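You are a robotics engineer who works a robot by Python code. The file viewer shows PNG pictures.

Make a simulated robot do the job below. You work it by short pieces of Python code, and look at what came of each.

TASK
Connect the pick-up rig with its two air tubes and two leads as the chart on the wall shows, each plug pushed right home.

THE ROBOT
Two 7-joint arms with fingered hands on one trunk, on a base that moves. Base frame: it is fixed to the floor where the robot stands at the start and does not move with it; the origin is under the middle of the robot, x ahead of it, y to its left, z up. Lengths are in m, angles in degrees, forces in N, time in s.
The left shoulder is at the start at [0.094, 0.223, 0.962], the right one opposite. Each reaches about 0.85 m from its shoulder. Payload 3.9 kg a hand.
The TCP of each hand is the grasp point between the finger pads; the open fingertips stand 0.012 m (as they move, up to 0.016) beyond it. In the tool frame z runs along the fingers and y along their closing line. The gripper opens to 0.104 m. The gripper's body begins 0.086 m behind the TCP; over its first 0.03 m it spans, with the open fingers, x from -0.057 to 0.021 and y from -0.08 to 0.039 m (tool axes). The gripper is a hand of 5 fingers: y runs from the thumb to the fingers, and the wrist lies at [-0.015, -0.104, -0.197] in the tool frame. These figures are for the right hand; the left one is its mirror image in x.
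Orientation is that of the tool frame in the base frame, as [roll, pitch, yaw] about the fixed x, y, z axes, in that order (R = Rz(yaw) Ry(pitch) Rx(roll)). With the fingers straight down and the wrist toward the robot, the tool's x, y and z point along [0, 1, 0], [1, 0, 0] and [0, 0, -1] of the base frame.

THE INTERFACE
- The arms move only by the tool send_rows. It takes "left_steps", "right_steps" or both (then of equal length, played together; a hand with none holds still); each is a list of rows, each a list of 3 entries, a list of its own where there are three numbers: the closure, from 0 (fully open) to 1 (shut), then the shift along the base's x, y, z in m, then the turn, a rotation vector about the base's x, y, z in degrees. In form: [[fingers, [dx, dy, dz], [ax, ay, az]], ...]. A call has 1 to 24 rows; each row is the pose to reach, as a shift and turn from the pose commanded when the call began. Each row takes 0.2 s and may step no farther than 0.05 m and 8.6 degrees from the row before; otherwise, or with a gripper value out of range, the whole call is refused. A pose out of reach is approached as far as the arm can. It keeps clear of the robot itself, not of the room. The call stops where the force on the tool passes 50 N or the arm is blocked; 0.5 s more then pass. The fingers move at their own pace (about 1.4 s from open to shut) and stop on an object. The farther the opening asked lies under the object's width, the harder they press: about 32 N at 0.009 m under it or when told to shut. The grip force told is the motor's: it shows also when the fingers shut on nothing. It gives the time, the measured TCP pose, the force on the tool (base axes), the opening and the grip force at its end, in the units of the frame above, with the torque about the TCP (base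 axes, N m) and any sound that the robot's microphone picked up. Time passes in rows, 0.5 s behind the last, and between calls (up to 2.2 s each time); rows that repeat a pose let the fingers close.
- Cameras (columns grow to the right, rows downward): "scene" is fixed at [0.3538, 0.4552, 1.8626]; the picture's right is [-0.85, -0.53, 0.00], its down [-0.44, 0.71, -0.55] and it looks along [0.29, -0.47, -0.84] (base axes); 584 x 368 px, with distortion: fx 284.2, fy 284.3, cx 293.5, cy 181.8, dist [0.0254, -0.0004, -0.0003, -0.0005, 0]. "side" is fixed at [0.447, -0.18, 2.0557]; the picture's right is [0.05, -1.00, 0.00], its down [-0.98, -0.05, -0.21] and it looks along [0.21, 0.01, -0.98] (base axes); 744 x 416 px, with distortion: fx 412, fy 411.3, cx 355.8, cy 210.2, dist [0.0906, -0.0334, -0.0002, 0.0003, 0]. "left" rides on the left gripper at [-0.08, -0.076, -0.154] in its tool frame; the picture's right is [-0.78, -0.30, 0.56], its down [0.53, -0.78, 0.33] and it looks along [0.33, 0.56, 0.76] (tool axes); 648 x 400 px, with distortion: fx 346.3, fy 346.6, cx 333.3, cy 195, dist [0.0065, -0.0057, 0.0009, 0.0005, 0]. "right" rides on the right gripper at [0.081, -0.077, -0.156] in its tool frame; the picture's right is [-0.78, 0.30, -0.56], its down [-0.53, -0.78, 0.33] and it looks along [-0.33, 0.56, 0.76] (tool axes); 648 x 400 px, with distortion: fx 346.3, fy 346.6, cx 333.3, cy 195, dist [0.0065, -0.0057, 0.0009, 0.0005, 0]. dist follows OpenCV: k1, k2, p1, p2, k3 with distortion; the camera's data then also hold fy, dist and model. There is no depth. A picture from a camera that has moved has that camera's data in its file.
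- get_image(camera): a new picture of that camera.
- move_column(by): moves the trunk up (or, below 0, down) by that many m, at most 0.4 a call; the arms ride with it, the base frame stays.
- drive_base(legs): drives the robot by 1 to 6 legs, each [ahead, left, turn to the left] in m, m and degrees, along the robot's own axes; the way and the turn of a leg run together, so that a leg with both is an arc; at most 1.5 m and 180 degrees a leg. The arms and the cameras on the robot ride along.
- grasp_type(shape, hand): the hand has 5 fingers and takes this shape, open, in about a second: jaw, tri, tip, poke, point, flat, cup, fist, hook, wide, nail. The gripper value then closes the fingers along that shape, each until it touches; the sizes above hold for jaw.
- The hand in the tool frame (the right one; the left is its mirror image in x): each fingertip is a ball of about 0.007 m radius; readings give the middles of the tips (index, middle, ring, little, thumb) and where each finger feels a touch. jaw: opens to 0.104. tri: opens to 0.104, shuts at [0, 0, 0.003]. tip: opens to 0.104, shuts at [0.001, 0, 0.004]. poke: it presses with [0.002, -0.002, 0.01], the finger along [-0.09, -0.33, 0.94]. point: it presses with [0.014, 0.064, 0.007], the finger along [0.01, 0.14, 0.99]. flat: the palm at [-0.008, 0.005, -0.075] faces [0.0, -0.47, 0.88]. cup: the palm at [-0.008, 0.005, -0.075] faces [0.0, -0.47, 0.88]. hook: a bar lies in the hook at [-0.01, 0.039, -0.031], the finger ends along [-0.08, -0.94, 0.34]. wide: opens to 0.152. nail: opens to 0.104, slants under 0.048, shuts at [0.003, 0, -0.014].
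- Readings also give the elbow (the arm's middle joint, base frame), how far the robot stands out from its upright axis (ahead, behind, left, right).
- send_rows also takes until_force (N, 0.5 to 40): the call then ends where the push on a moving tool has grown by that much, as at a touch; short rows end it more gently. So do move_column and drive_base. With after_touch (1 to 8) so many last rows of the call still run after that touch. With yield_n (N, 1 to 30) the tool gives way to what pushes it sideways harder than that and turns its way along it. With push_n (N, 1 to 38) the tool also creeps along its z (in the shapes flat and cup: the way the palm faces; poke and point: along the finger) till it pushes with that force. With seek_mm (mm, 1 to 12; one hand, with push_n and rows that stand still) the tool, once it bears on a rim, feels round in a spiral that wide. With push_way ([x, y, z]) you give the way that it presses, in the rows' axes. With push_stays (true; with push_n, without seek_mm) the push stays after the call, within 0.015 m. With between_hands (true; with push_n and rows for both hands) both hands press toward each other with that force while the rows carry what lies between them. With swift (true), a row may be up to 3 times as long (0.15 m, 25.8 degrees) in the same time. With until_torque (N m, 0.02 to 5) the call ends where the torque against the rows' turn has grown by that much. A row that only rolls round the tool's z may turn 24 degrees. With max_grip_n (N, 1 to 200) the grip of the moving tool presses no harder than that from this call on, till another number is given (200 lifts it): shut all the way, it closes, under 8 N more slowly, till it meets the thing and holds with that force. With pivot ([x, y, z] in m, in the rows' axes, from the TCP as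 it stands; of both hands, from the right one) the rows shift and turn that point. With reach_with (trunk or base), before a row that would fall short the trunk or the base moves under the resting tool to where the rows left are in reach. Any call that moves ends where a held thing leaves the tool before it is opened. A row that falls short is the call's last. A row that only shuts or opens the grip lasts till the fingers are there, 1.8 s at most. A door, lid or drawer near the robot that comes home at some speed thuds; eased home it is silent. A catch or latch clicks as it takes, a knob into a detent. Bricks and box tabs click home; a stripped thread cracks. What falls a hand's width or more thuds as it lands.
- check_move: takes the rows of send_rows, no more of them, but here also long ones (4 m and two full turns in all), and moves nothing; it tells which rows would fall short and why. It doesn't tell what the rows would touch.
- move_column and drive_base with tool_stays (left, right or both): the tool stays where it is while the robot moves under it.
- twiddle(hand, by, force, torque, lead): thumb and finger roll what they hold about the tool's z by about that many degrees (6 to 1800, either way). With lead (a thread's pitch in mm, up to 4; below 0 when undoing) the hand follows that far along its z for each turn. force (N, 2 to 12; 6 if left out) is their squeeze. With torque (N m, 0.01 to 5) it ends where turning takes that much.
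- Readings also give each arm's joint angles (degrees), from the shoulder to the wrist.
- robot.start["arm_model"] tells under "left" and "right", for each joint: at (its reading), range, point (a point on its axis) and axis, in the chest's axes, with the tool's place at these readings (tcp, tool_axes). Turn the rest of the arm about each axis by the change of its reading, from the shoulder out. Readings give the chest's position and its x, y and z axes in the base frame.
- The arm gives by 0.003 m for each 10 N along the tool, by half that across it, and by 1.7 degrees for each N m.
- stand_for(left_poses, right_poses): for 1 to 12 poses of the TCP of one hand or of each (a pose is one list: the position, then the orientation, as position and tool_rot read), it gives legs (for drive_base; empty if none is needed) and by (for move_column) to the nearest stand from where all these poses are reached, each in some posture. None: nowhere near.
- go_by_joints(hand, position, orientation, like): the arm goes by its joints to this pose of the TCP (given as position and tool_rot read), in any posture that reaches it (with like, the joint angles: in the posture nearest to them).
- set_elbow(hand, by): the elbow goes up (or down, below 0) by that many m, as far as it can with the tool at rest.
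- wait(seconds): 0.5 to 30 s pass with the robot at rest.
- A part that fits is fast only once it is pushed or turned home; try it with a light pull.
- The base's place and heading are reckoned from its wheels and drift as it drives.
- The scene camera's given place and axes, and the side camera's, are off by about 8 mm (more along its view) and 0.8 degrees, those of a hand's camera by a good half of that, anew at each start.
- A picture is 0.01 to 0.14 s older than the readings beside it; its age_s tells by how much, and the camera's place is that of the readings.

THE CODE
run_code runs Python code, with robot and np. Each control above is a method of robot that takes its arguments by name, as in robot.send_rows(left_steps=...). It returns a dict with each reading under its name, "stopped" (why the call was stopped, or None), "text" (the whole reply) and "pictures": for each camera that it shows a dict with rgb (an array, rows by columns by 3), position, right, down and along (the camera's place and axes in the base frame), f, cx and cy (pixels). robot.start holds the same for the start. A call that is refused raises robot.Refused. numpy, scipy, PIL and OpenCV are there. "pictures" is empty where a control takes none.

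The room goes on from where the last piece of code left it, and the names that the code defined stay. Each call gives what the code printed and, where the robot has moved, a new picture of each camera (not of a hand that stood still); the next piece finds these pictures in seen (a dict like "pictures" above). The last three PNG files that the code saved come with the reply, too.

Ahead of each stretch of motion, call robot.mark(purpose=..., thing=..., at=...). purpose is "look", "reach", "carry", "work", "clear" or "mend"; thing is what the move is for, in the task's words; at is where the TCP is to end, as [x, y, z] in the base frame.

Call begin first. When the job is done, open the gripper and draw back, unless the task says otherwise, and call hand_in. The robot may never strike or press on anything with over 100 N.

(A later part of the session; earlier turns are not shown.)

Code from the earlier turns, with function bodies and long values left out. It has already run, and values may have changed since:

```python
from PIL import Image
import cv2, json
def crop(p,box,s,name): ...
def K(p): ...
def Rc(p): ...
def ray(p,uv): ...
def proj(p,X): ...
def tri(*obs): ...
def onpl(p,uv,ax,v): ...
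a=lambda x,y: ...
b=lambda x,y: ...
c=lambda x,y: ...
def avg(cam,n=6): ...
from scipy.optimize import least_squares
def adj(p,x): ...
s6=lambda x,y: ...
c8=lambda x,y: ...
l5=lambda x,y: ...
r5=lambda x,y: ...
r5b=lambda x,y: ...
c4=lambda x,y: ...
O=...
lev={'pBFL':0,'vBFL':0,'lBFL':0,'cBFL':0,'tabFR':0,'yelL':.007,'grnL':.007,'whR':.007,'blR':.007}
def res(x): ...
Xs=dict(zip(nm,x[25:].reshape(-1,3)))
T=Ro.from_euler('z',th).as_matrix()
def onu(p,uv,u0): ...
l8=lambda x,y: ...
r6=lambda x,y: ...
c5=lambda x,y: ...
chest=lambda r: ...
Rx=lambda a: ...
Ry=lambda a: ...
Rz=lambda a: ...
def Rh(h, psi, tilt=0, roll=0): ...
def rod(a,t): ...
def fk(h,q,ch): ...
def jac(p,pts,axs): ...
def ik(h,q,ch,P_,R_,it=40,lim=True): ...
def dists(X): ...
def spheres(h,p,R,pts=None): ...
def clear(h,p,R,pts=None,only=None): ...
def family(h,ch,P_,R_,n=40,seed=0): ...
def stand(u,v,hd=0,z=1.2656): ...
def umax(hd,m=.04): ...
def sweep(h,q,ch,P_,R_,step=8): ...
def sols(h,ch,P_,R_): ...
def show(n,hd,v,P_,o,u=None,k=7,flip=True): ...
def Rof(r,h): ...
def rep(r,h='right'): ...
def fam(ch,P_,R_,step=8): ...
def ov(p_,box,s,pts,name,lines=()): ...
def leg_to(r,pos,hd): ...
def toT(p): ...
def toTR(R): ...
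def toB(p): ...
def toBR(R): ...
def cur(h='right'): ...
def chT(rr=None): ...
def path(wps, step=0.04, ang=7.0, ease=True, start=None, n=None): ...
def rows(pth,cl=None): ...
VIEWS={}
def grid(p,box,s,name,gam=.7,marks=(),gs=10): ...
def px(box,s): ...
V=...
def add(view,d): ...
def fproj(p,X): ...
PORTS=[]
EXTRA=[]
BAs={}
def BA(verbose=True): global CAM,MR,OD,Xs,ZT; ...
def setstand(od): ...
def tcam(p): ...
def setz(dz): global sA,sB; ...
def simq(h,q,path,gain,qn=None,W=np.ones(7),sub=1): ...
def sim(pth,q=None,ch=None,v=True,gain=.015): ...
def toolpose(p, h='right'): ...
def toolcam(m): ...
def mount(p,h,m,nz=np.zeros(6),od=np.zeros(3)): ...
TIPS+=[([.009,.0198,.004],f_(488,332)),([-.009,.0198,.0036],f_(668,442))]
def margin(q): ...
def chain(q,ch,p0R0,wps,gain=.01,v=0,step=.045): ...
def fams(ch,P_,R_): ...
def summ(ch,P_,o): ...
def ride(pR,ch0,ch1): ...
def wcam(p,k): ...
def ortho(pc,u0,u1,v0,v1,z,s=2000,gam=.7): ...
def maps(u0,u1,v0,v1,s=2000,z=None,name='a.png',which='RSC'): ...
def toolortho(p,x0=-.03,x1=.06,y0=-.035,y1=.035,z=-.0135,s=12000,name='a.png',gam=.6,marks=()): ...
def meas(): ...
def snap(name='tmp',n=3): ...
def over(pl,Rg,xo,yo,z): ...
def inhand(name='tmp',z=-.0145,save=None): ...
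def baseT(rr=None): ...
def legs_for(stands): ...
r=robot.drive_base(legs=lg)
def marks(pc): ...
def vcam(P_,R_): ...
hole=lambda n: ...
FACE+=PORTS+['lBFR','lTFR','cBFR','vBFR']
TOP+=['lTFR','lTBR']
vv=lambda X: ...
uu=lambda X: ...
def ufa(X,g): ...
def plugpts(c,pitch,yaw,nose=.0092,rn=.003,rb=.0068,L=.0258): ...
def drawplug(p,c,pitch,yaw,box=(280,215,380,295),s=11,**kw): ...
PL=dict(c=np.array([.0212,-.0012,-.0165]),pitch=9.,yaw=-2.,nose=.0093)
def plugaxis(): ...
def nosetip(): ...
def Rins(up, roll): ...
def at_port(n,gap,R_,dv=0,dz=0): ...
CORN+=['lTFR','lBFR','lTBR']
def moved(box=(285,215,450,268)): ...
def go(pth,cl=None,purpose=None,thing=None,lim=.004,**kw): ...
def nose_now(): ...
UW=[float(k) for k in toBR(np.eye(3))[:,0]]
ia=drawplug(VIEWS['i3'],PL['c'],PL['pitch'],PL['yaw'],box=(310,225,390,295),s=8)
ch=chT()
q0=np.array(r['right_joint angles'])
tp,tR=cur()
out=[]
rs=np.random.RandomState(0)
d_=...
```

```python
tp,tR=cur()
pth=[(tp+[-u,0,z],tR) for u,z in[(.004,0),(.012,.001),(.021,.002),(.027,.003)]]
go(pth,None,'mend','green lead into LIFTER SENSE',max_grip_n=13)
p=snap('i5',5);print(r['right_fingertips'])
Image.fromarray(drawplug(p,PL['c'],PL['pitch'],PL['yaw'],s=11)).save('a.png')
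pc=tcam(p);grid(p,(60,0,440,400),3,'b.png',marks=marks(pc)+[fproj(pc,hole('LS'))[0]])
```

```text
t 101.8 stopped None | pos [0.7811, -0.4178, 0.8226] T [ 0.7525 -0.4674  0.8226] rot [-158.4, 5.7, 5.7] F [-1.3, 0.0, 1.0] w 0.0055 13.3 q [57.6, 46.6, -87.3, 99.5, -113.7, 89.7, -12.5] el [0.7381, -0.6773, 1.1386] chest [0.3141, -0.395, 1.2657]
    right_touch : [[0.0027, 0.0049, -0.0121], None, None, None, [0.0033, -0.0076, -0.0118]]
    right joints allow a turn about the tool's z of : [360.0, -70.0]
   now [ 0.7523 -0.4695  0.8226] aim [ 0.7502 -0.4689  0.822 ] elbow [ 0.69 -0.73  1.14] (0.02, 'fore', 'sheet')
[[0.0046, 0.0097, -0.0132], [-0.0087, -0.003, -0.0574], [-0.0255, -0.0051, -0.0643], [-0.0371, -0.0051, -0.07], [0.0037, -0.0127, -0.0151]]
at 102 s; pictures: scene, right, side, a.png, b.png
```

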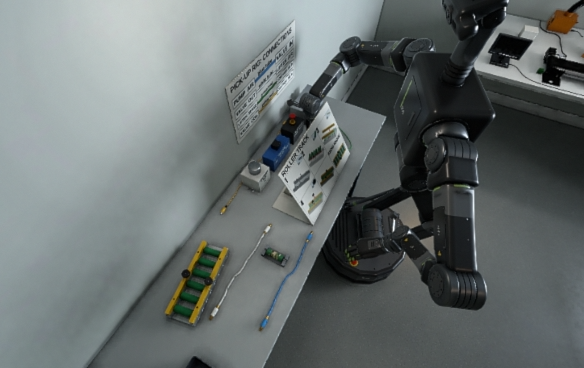

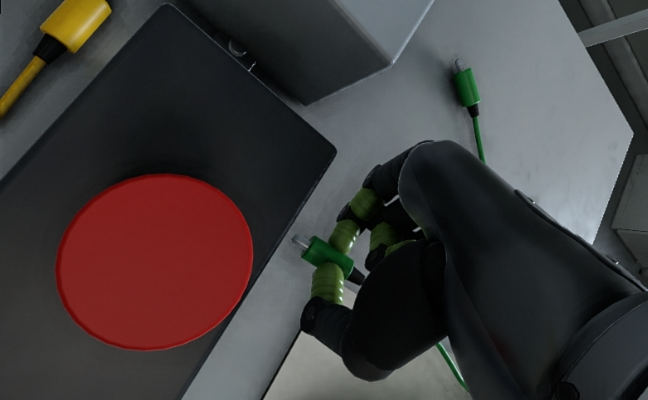

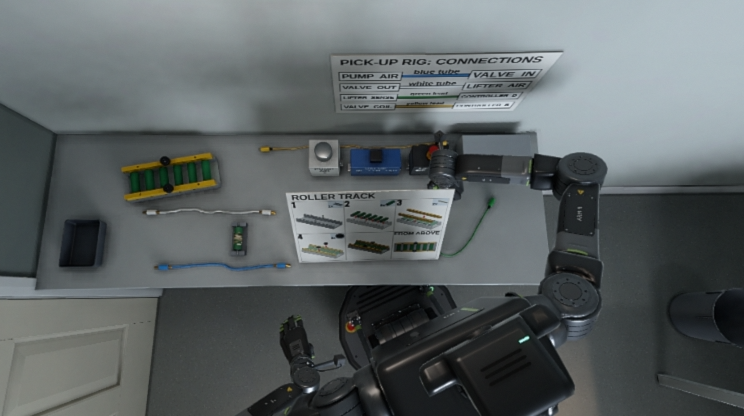

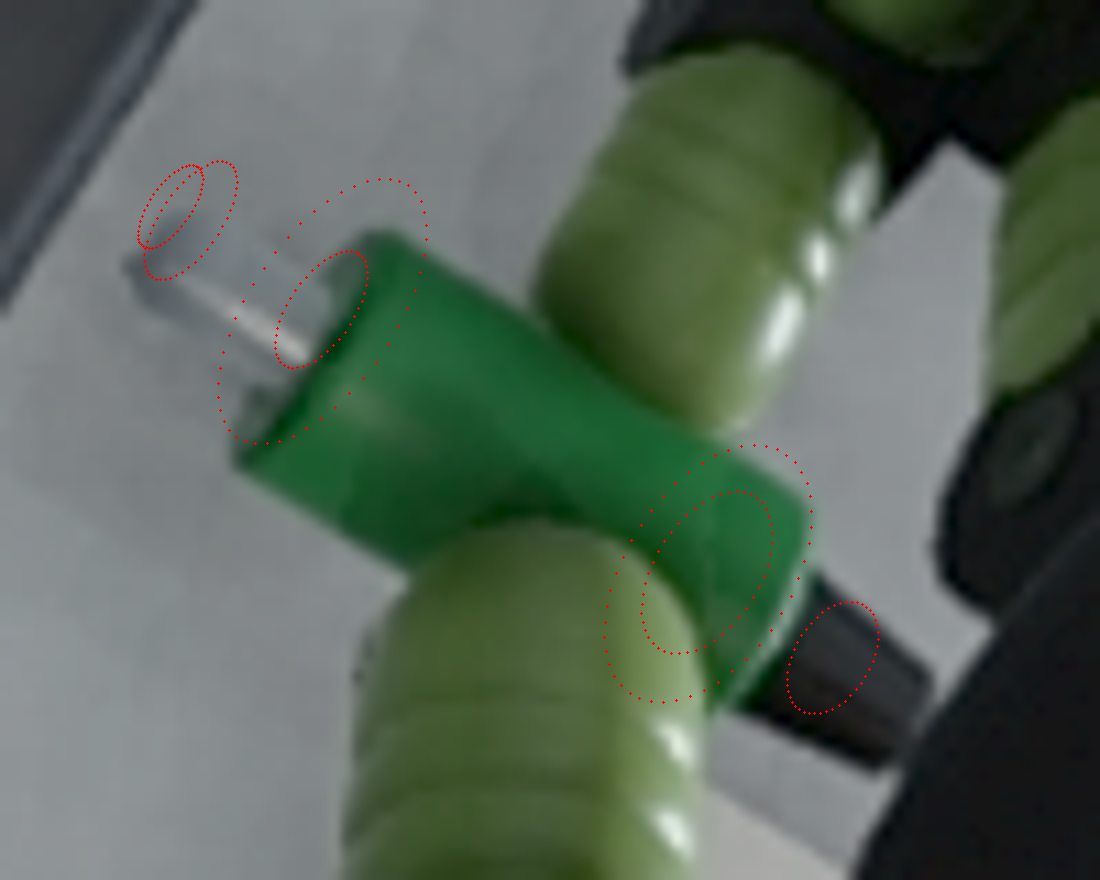

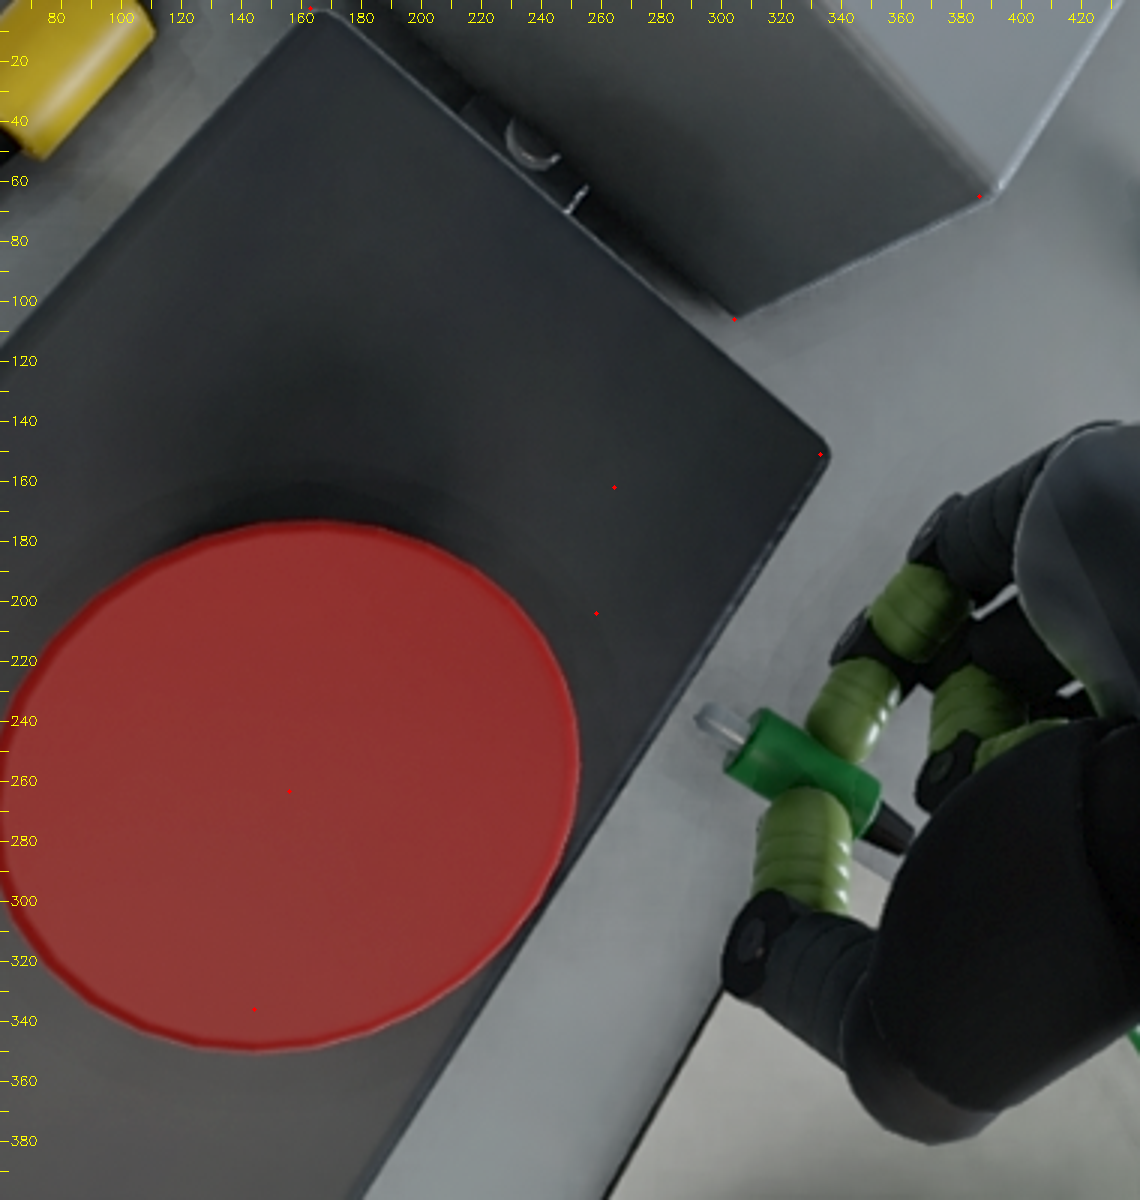

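```python
import inspect
p=snap('i6',10)
Image.fromarray(p['rgb']).resize((1296,800),Image.LANCZOS).save('a.png')
grid(p,(280,205,380,295),11,'b.png',gam=.6)
Image.fromarray(drawplug(VIEWS['i1'],PL['c'],PL['pitch'],PL['yaw'],box=(280,205,380,295))).save('c.png')
print(r['text'])
```

```text
time: 101.8
left_position: [0.3189, -0.0394, 0.749]
left_tool_rot: [179.8, 0.2, 117.9]
left_force: [-0.3, 0.6, 0.2]
left_ft_torque: [0.0, 0.01, -0.02]
left_grip_width: 0.1038
left_finger_force: 0.0
left_shape: jaw
left_fingertips: [[-0.0069, 0.0579, 0.003], [0.0105, 0.0596, 0.0043], [0.0282, 0.0595, -0.0002], [0.0423, 0.0569, -0.0191], [0.0002, -0.0589, 0.0019]]
left_joint angles: [8.9, 75.4, -94.9, 122.7, -41.2, -55.8, 117.7]
left_elbow: [0.1091, 0.103, 1.1632]
right_position: [0.7811, -0.4178, 0.8226]
right_tool_rot: [-158.4, 5.7, 5.7]
right_force: [-1.3, 0.0, 1.0]
right_ft_torque: [0.0, -0.02, 0.01]
right_grip_width: 0.0055
right_finger_force: 13.3
right_shape: nail
right_fingertips: [[0.0046, 0.0097, -0.0132], [-0.0087, -0.003, -0.0574], [-0.0255, -0.0051, -0.0643], [-0.0371, -0.0051, -0.07], [0.0037, -0.0127, -0.0151]]
right_touch: [[0.0027, 0.0049, -0.0121], -, -, -, [0.0033, -0.0076, -0.0118]]
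right_joint angles: [57.6, 46.6, -87.3, 99.5, -113.7, 89.7, -12.5]
right_elbow: [0.7381, -0.6773, 1.1386]
right joints allow a turn about the tool's z of: [360.0, -70.0]
trunk travel left (down, up): [-0.38, 0.011]
robot x, y, heading: [0.3406, -0.3807, 27.9]
stands out: [0.444, 0.311, 0.604, 0.515]
chest position: [0.3141, -0.395, 1.2657]
chest axes: [[0.8841, 0.4673, -0.0006], [-0.4673, 0.8841, -0.0005], [0.0003, 0.0008, 1.0]]
at 102 s; pictures: a.png, b.png, c.png
```

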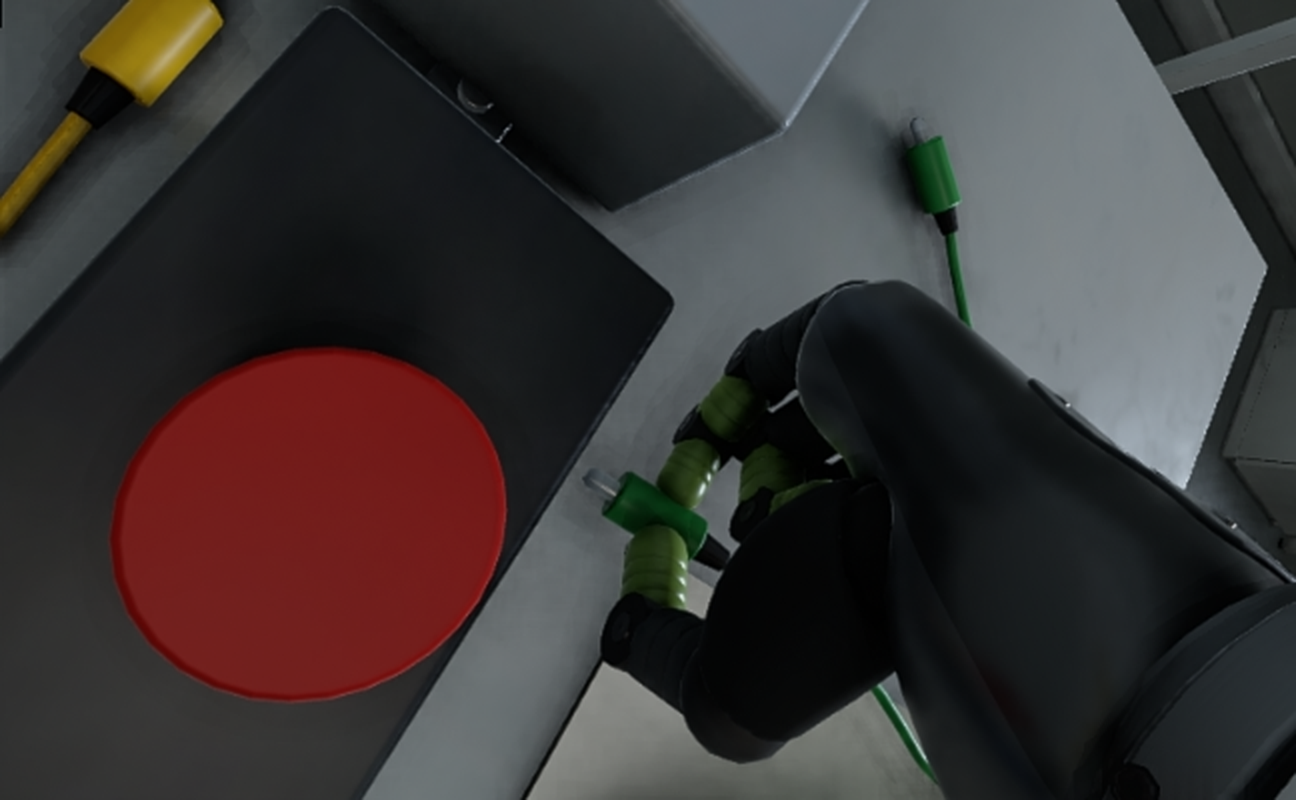

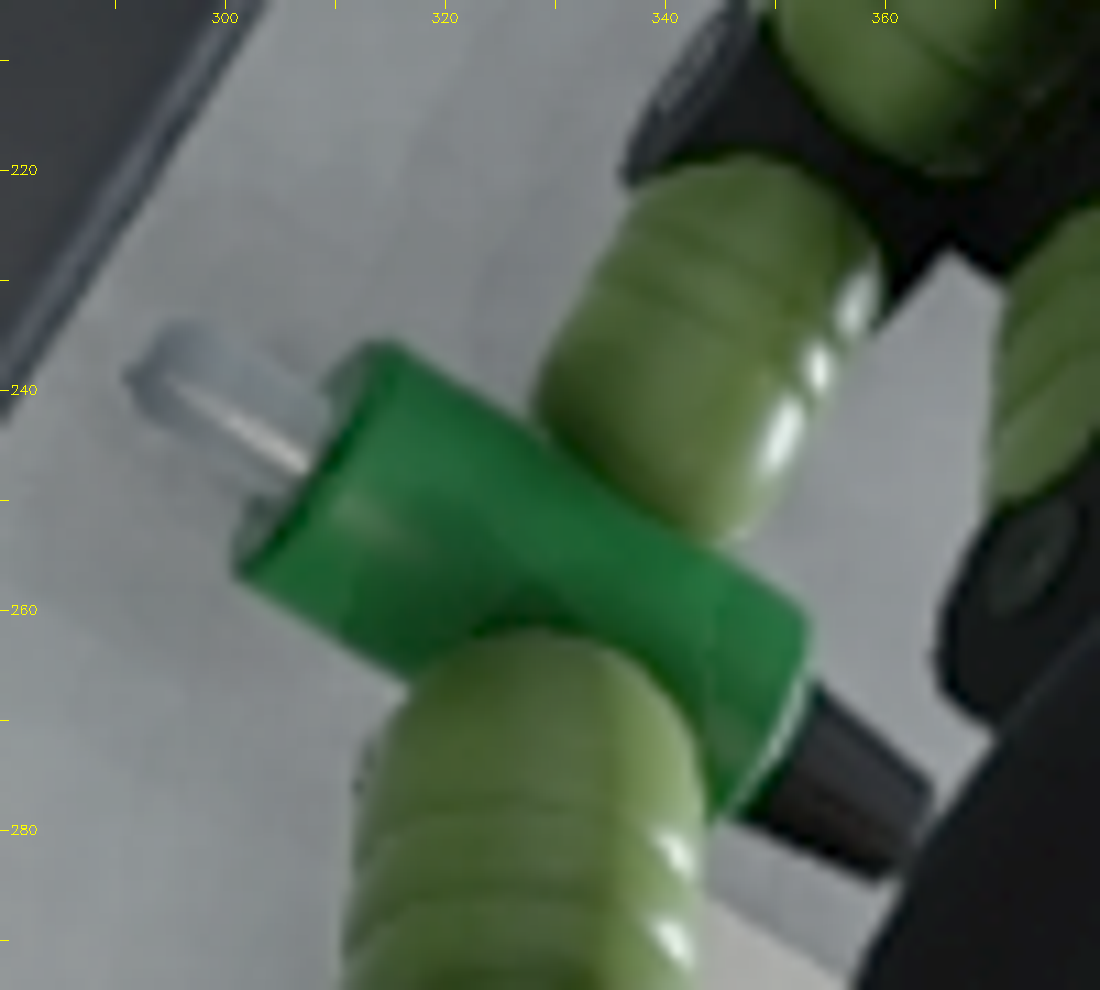

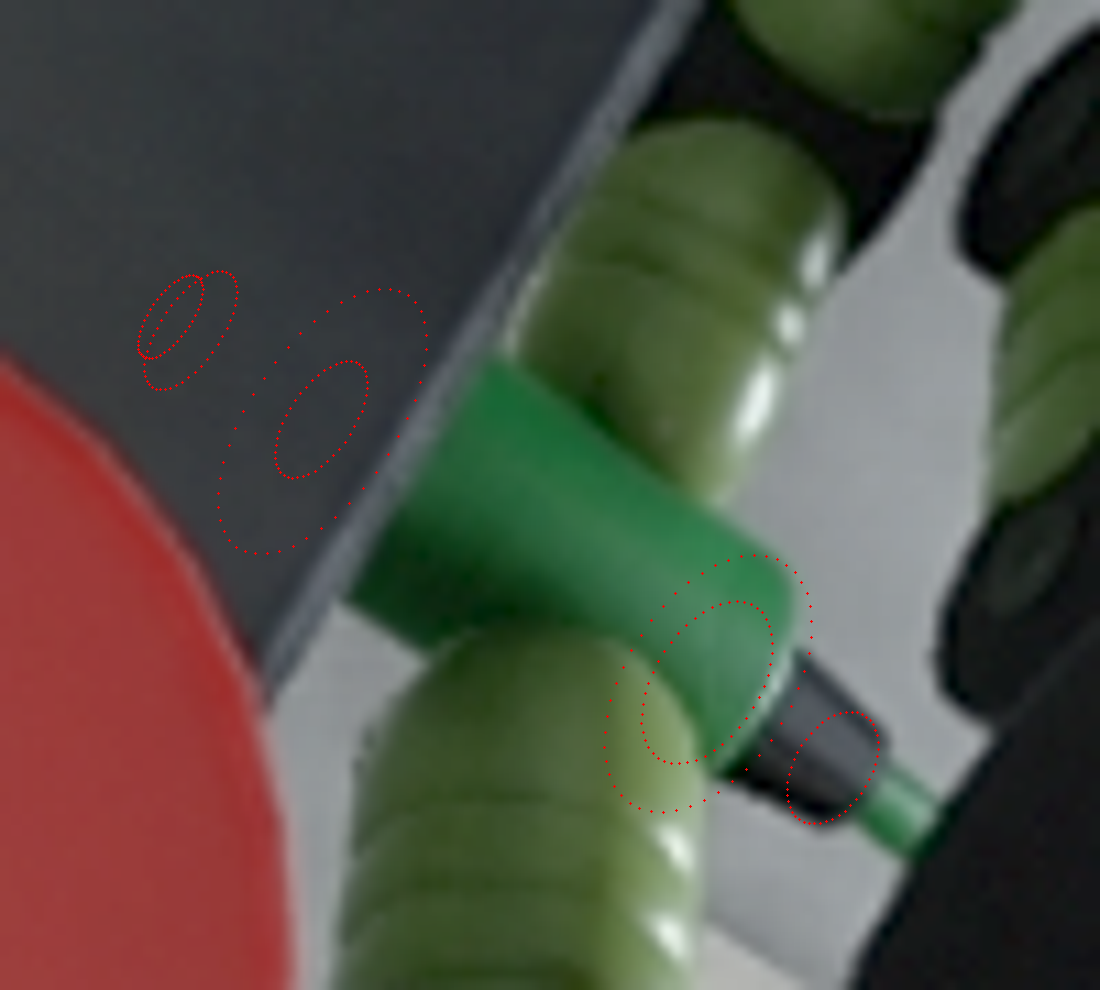

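```python
from scipy.spatial import ConvexHull
def rings(c,pitch,yaw,prof,n=96):
    a_=Rz(yaw)@Ry(pitch)@np.array([1,0,0.]);e1=np.cross([0,0,1.],a_);e1/=np.linalg.norm(e1);e2=np.cross(a_,e1);t=np.linspace(0,2*np.pi,n,endpoint=False)[:,None]
    return np.vstack([c+a_*s+rr*(np.cos(t)*e1+np.sin(t)*e2) for s,rr in prof])
def hulld(uv,P):
    h=ConvexHull(uv);return (P@h.equations[:,:2].T+h.equations[:,2]).max(1)
def curved(uv,P):
    A=uv;B=np.roll(uv,-1,0);d=B-A;t=np.clip(((P[:,None]-A)*d).sum(2)/(d*d).sum(1),0,1);return np.linalg.norm(P[:,None]-A-t[...,None]*d,axis=2).min(1)
GEO={'rb':.0066,'L':.0258,'rn':.003,'nose':.0093,'b0':.0043,'b1':.003,'bl':.0092,'ch':.0006}
def profs(g): return {'body':[(0,g['rb']-g['ch']),(-g['ch'],g['rb']),(-g['L']+g['ch'],g['rb']),(-g['L'],g['rb']-g['ch'])],'nose':[(g['nose'],g['rn']*.6),(g['nose']-.0013,g['rn']),(0,g['rn'])],'boot':[(-g['L'],g['b0']),(-g['L']-g['bl'],g['b1'])]}
def plugres(tc,c,pitch,yaw,g,pts):
    o=[]
    for k,pf in profs(g).items():
        if k in pts:o.append(hulld(fproj(tc,rings(c,pitch,yaw,pf)),pts[k]))
    if 'rim' in pts:o.append(curved(fproj(tc,rings(c,pitch,yaw,[(-g['ch']/2,g['rb']-g['ch']/2)])),pts['rim']))
    return np.concatenate(o)
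def drawfit(p,tc,c,pitch,yaw,g,box=(280,205,380,295),s=11,gam=.6):
    im=np.array(Image.fromarray((255*(p['rgb']/255.)**gam).astype(np.uint8)).crop(box).resize(((box[2]-box[0])*s,(box[3]-box[1])*s),Image.BICUBIC))
    for k,pf in profs(g).items():
        uv=fproj(tc,rings(c,pitch,yaw,pf));h=uv[ConvexHull(uv).vertices];cv2.polylines(im,[((h+.5-box[:2])*s).round().astype(np.int32)],True,(255,0,0),1)
    for uv in fproj(tc,rings(c,pitch,yaw,[(-g['ch']/2,g['rb']-g['ch']/2)],48)):cv2.circle(im,tuple(((uv+.5-box[:2])*s).round().astype(int).tolist()),1,(255,255,0),-1)
    return im
f=px((280,205,380,295),11);A=lambda l:np.array([f(*k) for k in l])
P6={'body':A([(420,358),(520,418),(640,497),(780,585),(260,590),(330,632),(400,675),(812,640),(803,705),(765,778),(728,818),(335,372),(240,528),(372,341)]),
 'rim':A([(372,375),(338,435),(300,490),(262,545)]),
 'boot':A([(830,690),(925,780),(760,828),(865,881),(925,820),(900,860)]),
 'nose':A([(127,378),(160,336),(200,324),(160,425),(240,477)])}
tc=toolcam(MR)
for rb in (.0062,.0065,.0068):
    g=dict(GEO,rb=rb)
    def res(x):
        g.update(L=x[5],nose=x[6],b0=x[7],b1=x[8],bl=x[9]);return np.r_[plugres(tc,x[:3],x[3]*100,x[4]*100,g,P6)]
    s_=least_squares(res,[.02,-.001,-.01,-.1,0,.0258,.0093,.0043,.003,.009],x_scale=[.001]*3+[.02]*2+[.001]*5)
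    x=s_.x;a_=Rz(x[4]*100)@Ry(x[3]*100)@[1,0,0];print(rb,x.round(4),np.sqrt(np.mean(s_.fun**2)).round(2),'at pinch',(x[:3]+a_*(.003-x[0])/a_[0]).round(4))
    if rb==.0065:Image.fromarray(drawfit(p,tc,x[:3],x[3]*100,x[4]*100,g)).save('a.png')
print([ (k,VIEWS[k]['r'].get('right_touch'),VIEWS[k]['r']['right_fingertips'][0],VIEWS[k]['r']['right_fingertips'][4],VIEWS[k]['r']['right_grip_width']) for k in ('n12','h1','h4','i1','i3','i5') if 'r' in VIEWS[k]])
```

```text
0.0062 [ 0.0215 -0.0028 -0.0165 -0.1041  0.0672  0.0245  0.0079  0.0038  0.0026  0.0084] 0.37 at pinch [ 0.003 -0.005 -0.02 ]
0.0065 [ 0.0188  0.0004 -0.0099 -0.1047  0.0664  0.0256  0.0083  0.004   0.0028  0.0088] 0.33 at pinch [ 0.003  -0.0014 -0.0128]
0.0068 [ 0.0161  0.0037 -0.0031 -0.1052  0.0656  0.0267  0.0087  0.0042  0.0029  0.0093] 0.29 at pinch [ 0.003   0.0022 -0.0055]
[('n12', [[0.0048, 0.0056, -0.0134], None, None, None, [0.0044, -0.0075, -0.0143]], [0.0047, 0.0092, -0.0143], [0.0036, -0.013, -0.0153], 0.0075), ('h1', [[0.0051, 0.0057, -0.013], None, None, None, [0.0043, -0.0076, -0.0141]], [0.0047, 0.0092, -0.0143], [0.0062, -0.012, -0.0157], 0.0075), ('h4', [[0.0056, 0.0053, -0.0128], None, None, None, [0.0045, -0.0085, -0.0147]], [0.0047, 0.0092, -0.0143], [0.0062, -0.012, -0.0157], 0.0075), ('i1', [[0.0056, 0.0057, -0.0127], None, None, None, [0.005, -0.0075, -0.0147]], [0.0047, 0.0092, -0.0143], [0.0062, -0.012, -0.0157], 0.0075), ('i3', [[0.0043, 0.006, -0.0123], None, None, None, [0.0025, -0.0076, -0.0133]], [0.0036, 0.0102, -0.0132], [0.0031, -0.0126, -0.0158], 0.0063), ('i5', [[0.0027, 0.0049, -0.0121], None, None, None, [0.0033, -0.0076, -0.0118]], [0.0046, 0.0097, -0.0132], [0.0037, -0.0127, -0.0151], 0.0055)]
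at 102 s; pictures: a.png
```

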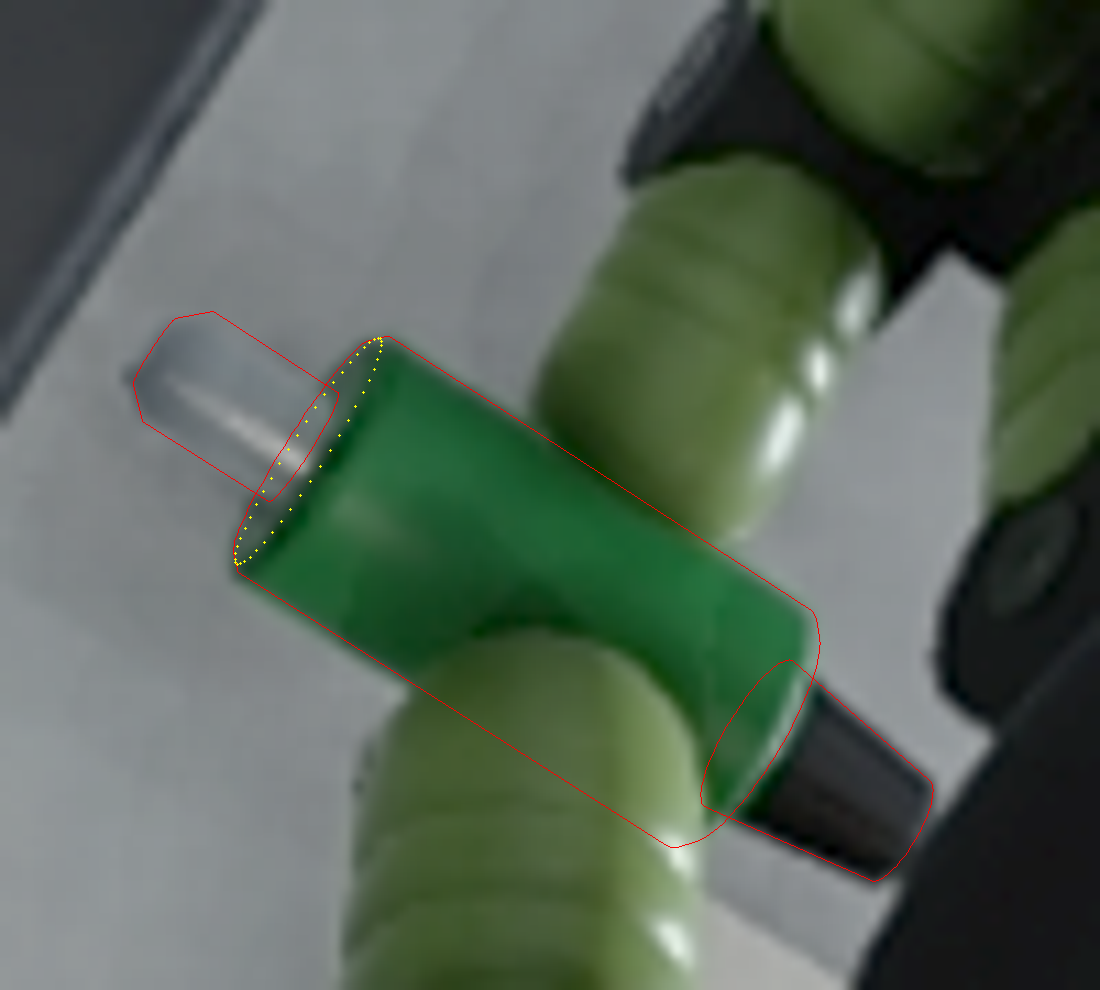

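```python
PL.update(c=np.array([.0188,.0004,-.0099]),pitch=-10.5,yaw=6.6,nose=.0086);GEO.update(rb=.0065,L=.0258,rn=.0028,nose=.0086,b0=.004,b1=.0028,bl=.0088)
print(PORTS,FACE,TOP,CORN,lev)
for n in O: print(n,O[n], (T.T@Xs[n]).round(4) if n in Xs else None)
for k in V: print(k,V[k][1:],(T.T@CAM[k]['position']).round(3))
print(EXTRA,TIPS,MR,OD,BAs['g'])
for k in VIEWS: print(k,toT(VIEWS[k]['position']).round(3),(T.T@VIEWS[k]['along']).round(2))
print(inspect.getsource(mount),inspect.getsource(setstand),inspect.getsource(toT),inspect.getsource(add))
```

```text
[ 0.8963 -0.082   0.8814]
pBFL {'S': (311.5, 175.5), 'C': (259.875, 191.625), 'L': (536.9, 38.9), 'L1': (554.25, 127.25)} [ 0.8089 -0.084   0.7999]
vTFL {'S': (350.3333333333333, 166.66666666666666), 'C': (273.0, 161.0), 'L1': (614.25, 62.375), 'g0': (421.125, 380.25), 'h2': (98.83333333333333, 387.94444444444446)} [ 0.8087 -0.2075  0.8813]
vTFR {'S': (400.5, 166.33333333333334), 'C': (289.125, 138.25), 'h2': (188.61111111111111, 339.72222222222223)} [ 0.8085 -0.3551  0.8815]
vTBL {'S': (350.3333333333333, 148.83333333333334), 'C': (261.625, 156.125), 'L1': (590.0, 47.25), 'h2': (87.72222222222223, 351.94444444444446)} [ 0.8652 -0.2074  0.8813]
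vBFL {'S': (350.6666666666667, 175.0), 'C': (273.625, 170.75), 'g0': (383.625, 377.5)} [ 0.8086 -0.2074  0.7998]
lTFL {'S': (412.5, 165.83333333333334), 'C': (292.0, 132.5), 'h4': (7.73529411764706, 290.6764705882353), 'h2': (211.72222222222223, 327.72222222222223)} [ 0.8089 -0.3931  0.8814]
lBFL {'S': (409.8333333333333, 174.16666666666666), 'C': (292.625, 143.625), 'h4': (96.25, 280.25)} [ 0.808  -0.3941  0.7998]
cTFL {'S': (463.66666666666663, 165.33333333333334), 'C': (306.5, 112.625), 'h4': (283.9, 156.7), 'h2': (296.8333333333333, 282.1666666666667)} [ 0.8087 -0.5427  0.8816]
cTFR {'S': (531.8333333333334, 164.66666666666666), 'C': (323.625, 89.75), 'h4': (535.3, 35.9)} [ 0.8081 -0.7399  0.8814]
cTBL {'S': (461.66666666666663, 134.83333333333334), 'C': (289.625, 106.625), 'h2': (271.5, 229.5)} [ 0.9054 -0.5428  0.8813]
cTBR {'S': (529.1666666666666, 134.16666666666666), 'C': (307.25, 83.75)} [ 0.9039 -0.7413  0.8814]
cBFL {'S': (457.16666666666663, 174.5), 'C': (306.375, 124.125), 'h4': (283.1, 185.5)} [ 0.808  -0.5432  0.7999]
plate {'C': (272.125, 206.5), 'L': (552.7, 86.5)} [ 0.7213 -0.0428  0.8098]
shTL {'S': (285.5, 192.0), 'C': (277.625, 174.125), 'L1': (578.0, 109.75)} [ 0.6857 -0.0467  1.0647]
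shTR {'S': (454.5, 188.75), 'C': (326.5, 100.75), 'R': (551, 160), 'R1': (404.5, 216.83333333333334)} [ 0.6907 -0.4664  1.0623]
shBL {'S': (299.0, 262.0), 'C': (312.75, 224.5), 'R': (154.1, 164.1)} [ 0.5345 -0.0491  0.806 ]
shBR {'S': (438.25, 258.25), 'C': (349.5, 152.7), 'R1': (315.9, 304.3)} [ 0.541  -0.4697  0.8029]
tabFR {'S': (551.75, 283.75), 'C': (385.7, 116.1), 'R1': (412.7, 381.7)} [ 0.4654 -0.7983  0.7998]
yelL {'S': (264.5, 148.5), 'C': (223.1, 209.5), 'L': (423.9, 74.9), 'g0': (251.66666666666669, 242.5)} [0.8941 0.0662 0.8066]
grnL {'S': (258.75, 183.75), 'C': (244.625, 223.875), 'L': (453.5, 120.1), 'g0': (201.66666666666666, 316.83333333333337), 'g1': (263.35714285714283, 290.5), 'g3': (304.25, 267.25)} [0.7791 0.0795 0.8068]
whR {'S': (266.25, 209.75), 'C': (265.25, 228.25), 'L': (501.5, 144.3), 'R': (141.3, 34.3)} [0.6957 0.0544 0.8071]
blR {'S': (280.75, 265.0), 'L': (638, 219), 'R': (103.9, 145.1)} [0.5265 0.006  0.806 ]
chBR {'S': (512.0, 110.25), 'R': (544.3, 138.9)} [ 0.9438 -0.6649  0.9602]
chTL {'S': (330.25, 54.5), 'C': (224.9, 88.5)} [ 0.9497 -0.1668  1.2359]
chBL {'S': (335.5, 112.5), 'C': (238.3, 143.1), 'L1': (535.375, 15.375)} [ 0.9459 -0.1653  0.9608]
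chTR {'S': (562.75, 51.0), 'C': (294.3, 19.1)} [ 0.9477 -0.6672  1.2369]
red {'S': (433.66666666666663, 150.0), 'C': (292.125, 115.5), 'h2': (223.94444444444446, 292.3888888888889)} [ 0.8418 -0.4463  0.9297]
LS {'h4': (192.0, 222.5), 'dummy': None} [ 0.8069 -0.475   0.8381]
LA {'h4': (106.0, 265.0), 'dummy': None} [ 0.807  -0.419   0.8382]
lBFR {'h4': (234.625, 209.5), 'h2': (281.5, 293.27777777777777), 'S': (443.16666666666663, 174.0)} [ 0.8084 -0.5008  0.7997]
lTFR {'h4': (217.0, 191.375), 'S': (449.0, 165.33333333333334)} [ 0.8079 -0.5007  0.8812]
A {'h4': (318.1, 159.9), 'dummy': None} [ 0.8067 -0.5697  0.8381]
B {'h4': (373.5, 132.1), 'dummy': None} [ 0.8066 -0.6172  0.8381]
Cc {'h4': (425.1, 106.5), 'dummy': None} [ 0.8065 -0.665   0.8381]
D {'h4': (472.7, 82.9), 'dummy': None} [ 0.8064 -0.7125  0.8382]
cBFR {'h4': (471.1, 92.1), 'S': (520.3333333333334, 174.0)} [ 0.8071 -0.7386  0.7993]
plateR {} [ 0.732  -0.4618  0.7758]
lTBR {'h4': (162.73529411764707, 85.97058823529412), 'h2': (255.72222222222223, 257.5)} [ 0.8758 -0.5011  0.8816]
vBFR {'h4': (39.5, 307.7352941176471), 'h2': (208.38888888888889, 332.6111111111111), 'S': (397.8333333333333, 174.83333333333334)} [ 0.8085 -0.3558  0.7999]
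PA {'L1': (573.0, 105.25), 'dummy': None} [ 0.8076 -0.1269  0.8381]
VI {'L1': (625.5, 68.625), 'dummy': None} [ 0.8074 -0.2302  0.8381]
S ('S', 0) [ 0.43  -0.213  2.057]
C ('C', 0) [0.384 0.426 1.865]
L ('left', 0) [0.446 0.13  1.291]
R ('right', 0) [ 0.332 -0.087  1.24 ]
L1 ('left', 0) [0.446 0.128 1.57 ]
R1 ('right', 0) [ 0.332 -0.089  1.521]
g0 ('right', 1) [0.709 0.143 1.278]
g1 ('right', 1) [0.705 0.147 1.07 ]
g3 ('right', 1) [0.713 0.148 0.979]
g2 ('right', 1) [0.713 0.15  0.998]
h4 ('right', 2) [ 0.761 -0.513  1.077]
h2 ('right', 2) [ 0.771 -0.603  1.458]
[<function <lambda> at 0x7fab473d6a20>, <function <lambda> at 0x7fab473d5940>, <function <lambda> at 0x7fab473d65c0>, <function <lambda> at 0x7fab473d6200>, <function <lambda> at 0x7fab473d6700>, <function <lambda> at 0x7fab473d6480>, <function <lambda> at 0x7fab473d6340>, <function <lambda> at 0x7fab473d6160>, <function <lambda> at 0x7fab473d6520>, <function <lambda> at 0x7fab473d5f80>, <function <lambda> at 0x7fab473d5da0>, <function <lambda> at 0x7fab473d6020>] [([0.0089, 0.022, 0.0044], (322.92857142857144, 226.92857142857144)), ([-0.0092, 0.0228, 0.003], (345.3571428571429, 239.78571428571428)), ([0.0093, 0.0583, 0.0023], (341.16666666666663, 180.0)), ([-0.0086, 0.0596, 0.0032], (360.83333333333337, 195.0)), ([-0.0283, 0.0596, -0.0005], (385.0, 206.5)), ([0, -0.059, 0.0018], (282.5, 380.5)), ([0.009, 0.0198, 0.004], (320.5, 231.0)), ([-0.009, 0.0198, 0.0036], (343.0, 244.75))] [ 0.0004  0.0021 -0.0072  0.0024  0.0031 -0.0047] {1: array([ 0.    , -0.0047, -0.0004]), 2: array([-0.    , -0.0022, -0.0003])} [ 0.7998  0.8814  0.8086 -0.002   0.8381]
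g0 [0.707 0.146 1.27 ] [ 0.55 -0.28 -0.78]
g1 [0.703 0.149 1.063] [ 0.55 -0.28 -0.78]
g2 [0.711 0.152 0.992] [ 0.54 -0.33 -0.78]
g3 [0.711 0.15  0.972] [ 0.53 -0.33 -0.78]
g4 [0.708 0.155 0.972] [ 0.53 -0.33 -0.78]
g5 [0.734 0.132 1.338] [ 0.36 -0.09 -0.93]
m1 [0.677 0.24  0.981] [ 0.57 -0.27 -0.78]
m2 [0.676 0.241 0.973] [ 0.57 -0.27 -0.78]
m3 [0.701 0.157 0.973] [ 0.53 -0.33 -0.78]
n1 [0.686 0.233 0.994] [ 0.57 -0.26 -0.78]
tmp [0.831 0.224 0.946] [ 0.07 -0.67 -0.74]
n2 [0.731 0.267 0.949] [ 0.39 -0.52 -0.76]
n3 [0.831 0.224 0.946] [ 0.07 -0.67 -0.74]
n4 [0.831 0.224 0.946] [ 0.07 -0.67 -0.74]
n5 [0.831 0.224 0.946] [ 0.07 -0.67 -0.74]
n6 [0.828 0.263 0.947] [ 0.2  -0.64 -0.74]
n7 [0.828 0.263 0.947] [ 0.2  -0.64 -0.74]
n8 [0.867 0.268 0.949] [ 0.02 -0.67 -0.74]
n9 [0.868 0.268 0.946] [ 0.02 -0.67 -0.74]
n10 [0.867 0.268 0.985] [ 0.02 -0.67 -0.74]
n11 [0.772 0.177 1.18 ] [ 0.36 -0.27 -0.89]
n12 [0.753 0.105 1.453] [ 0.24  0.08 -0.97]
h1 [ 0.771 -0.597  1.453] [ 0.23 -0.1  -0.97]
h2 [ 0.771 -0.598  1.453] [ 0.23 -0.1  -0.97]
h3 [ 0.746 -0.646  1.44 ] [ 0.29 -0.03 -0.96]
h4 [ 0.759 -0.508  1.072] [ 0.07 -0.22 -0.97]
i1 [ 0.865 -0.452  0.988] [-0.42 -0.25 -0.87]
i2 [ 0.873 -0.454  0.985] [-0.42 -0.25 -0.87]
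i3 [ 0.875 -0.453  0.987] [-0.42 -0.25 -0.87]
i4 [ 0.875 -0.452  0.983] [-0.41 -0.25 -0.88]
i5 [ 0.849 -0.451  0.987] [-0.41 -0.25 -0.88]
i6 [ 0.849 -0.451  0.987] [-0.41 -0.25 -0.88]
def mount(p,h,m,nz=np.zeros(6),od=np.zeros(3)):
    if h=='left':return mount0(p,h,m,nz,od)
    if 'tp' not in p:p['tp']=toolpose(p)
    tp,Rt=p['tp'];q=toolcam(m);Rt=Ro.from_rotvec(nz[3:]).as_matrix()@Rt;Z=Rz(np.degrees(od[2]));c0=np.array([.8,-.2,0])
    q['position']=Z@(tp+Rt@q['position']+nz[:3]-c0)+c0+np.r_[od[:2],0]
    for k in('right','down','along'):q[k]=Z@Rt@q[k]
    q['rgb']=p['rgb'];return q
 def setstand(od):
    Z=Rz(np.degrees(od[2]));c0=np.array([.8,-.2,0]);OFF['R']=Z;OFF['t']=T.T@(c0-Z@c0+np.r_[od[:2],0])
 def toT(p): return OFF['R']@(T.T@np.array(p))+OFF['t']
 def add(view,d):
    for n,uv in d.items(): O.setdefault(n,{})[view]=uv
at 102 s; pictures: none, as the robot has not moved
```

```python
for up,roll in((0,25),(0,32),(0,38),(3,32)):
    R_=Rins(up,roll);print('up',up,'roll',roll,'axes',R_.round(2).tolist())
    for gap in(.02,0,-.0086):
        sim(path([(at_port('LS',gap,R_),R_)]),0) if 0 else None
        q=np.array(r['right_joint angles'],float);ch=chT()
        for p_,RR in path([(at_port('LS',gap,R_),R_)]): q=simq('right',q,[(ch,p_,RR)],.01)
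        p1,R1,pts,_=fk('right',q,ch);print('   gap',gap,p1.round(3),q.round(0),clear('right',p1,R1,pts,only=('fore','elbow','upper','wrist','cam')),clear('right',p1,R1,pts))
for P,up,roll in(((.68,-.54,.83),0,32),((.69,-.53,.825),10,32),((.70,-.53,.825),15,32),((.68,-.55,.825),10,25)):
    R_=Rins(up,roll);vc=vcam(np.array(P),R_);q=np.array(r['right_joint angles'],float)
    w=(9,)
    for p_,RR in path([(np.array(P),R_)]):
        q=simq('right',q,[(ch,p_,RR)],.01);p1,R1,pts,_=fk('right',q,ch);w=min(w,clear('right',p1,R1,pts,only=('fore','elbow','upper','wrist','cam')))
    print(P,up,roll,'cam',vc['position'].round(3),q.round(0),w)
    for n in('LA','LS','B','D'):
        a=fproj(vc,hole(n))[0];b=fproj(vc,hole(n)+[0,0,.001])[0];print('    ',n,a.round(0),'px/mm z',np.linalg.norm(b-a).round(2))
```

```text
up 0 roll 25 axes [[0.98, 0.11, 0.18], [0.03, -0.91, 0.42], [0.21, -0.4, -0.89]]
   gap 0.02 [ 0.763 -0.471  0.824] [  55.   50.  -91.  110. -134.   86.    2.] (-0.026, 'wrist', 'sheet') (-0.026, 'wrist', 'sheet')
   gap 0 [ 0.783 -0.471  0.824] [  56.   49.  -90.  107. -133.   85.   -2.] (-0.009, 'wrist', 'sheet') (-0.009, 'wrist', 'sheet')
   gap -0.0086 [ 0.791 -0.471  0.824] [  56.   49.  -90.  105. -132.   84.   -3.] (-0.002, 'wrist', 'sheet') (-0.002, 'wrist', 'sheet')
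up 0 roll 32 axes [[0.98, 0.11, 0.18], [0.0, -0.85, 0.52], [0.21, -0.51, -0.83]]
   gap 0.02 [ 0.763 -0.469  0.825] [  53.   54.  -88.  112. -135.   78.    1.] (-0.024, 'wrist', 'sheet') (-0.024, 'wrist', 'sheet')
   gap 0 [ 0.783 -0.469  0.825] [  54.   53.  -88.  109. -133.   77.   -2.] (-0.008, 'wrist', 'sheet') (-0.008, 'wrist', 'sheet')
   gap -0.0086 [ 0.791 -0.469  0.825] [  54.   53.  -87.  107. -132.   76.   -4.] (-0.0, 'wrist', 'sheet') (-0.0, 'wrist', 'sheet')
up 0 roll 38 axes [[0.98, 0.11, 0.18], [-0.02, -0.8, 0.61], [0.21, -0.6, -0.77]]
   gap 0.02 [ 0.763 -0.468  0.825] [  50.   57.  -87.  113. -136.   71.    0.] (-0.009, 'wrist', 'sheet') (-0.009, 'wrist', 'sheet')
   gap 0 [ 0.783 -0.468  0.825] [  51.   57.  -86.  110. -133.   70.   -3.] (0.003, 'wrist', 'sheet') (0.003, 'wrist', 'sheet')
   gap -0.0086 [ 0.791 -0.468  0.825] [  52.   56.  -85.  108. -133.   69.   -4.] (0.009, 'wrist', 'sheet') (0.005, 'hand', 'lifter')
up 3 roll 32 axes [[0.96, 0.14, 0.23], [0.0, -0.85, 0.52], [0.27, -0.5, -0.82]]
   gap 0.02 [ 0.763 -0.469  0.823] [  52.   54.  -89.  113. -139.   78.    4.] (-0.03, 'wrist', 'sheet') (-0.03, 'wrist', 'sheet')
   gap 0 [ 0.783 -0.469  0.823] [  53.   53.  -89.  110. -138.   77.    1.] (-0.014, 'wrist', 'sheet') (-0.014, 'wrist', 'sheet')
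   gap -0.0086 [ 0.792 -0.469  0.823] [  53.   53.  -88.  108. -137.   76.   -1.] (-0.007, 'wrist', 'sheet') (-0.007, 'wrist', 'sheet')
(0.68, -0.54, 0.83) 0 32 cam [ 0.721 -0.561  1.021] [  45.   67.  -92.  130. -145.   76.    9.] (-0.02, 'wrist', 'sheet')
     LA [-42. 346.] px/mm z 2.16
     LS [ 31. 244.] px/mm z 1.54
     B [203.   7.] px/mm z 1.15
     D [ 307. -135.] px/mm z 1.77
(0.69, -0.53, 0.825) 10 32 cam [ 0.697 -0.551  1.021] [  42.   64.  -95.  130. -160.   81.   17.] (-0.026, 'wrist', 'sheet')
     LA [ 15. 326.] px/mm z 1.85
     LS [ 81. 234.] px/mm z 1.39
     B [235.  18.] px/mm z 1.19
     D [ 328. -112.] px/mm z 1.68
(0.7, -0.53, 0.825) 15 32 cam [ 0.69  -0.551  1.021] [  64.   59. -123.  129. -164.   79.   32.] (-0.026, 'wrist', 'sheet')
     LA [ 45. 331.] px/mm z 1.72
     LS [107. 243.] px/mm z 1.31
     B [253.  36.] px/mm z 1.14
     D [342. -90.] px/mm z 1.57
(0.68, -0.55, 0.825) 10 25 cam [ 0.687 -0.547  1.022] [  44.   62.  -98.  130. -159.   89.   18.] (-0.028, 'wrist', 'sheet')
     LA [-53. 364.] px/mm z 2.23
     LS [ 29. 260.] px/mm z 1.6
     B [201.  47.] px/mm z 1.19
     D [292. -66.] px/mm z 1.47
at 102 s; pictures: none, as the robot has not moved
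```

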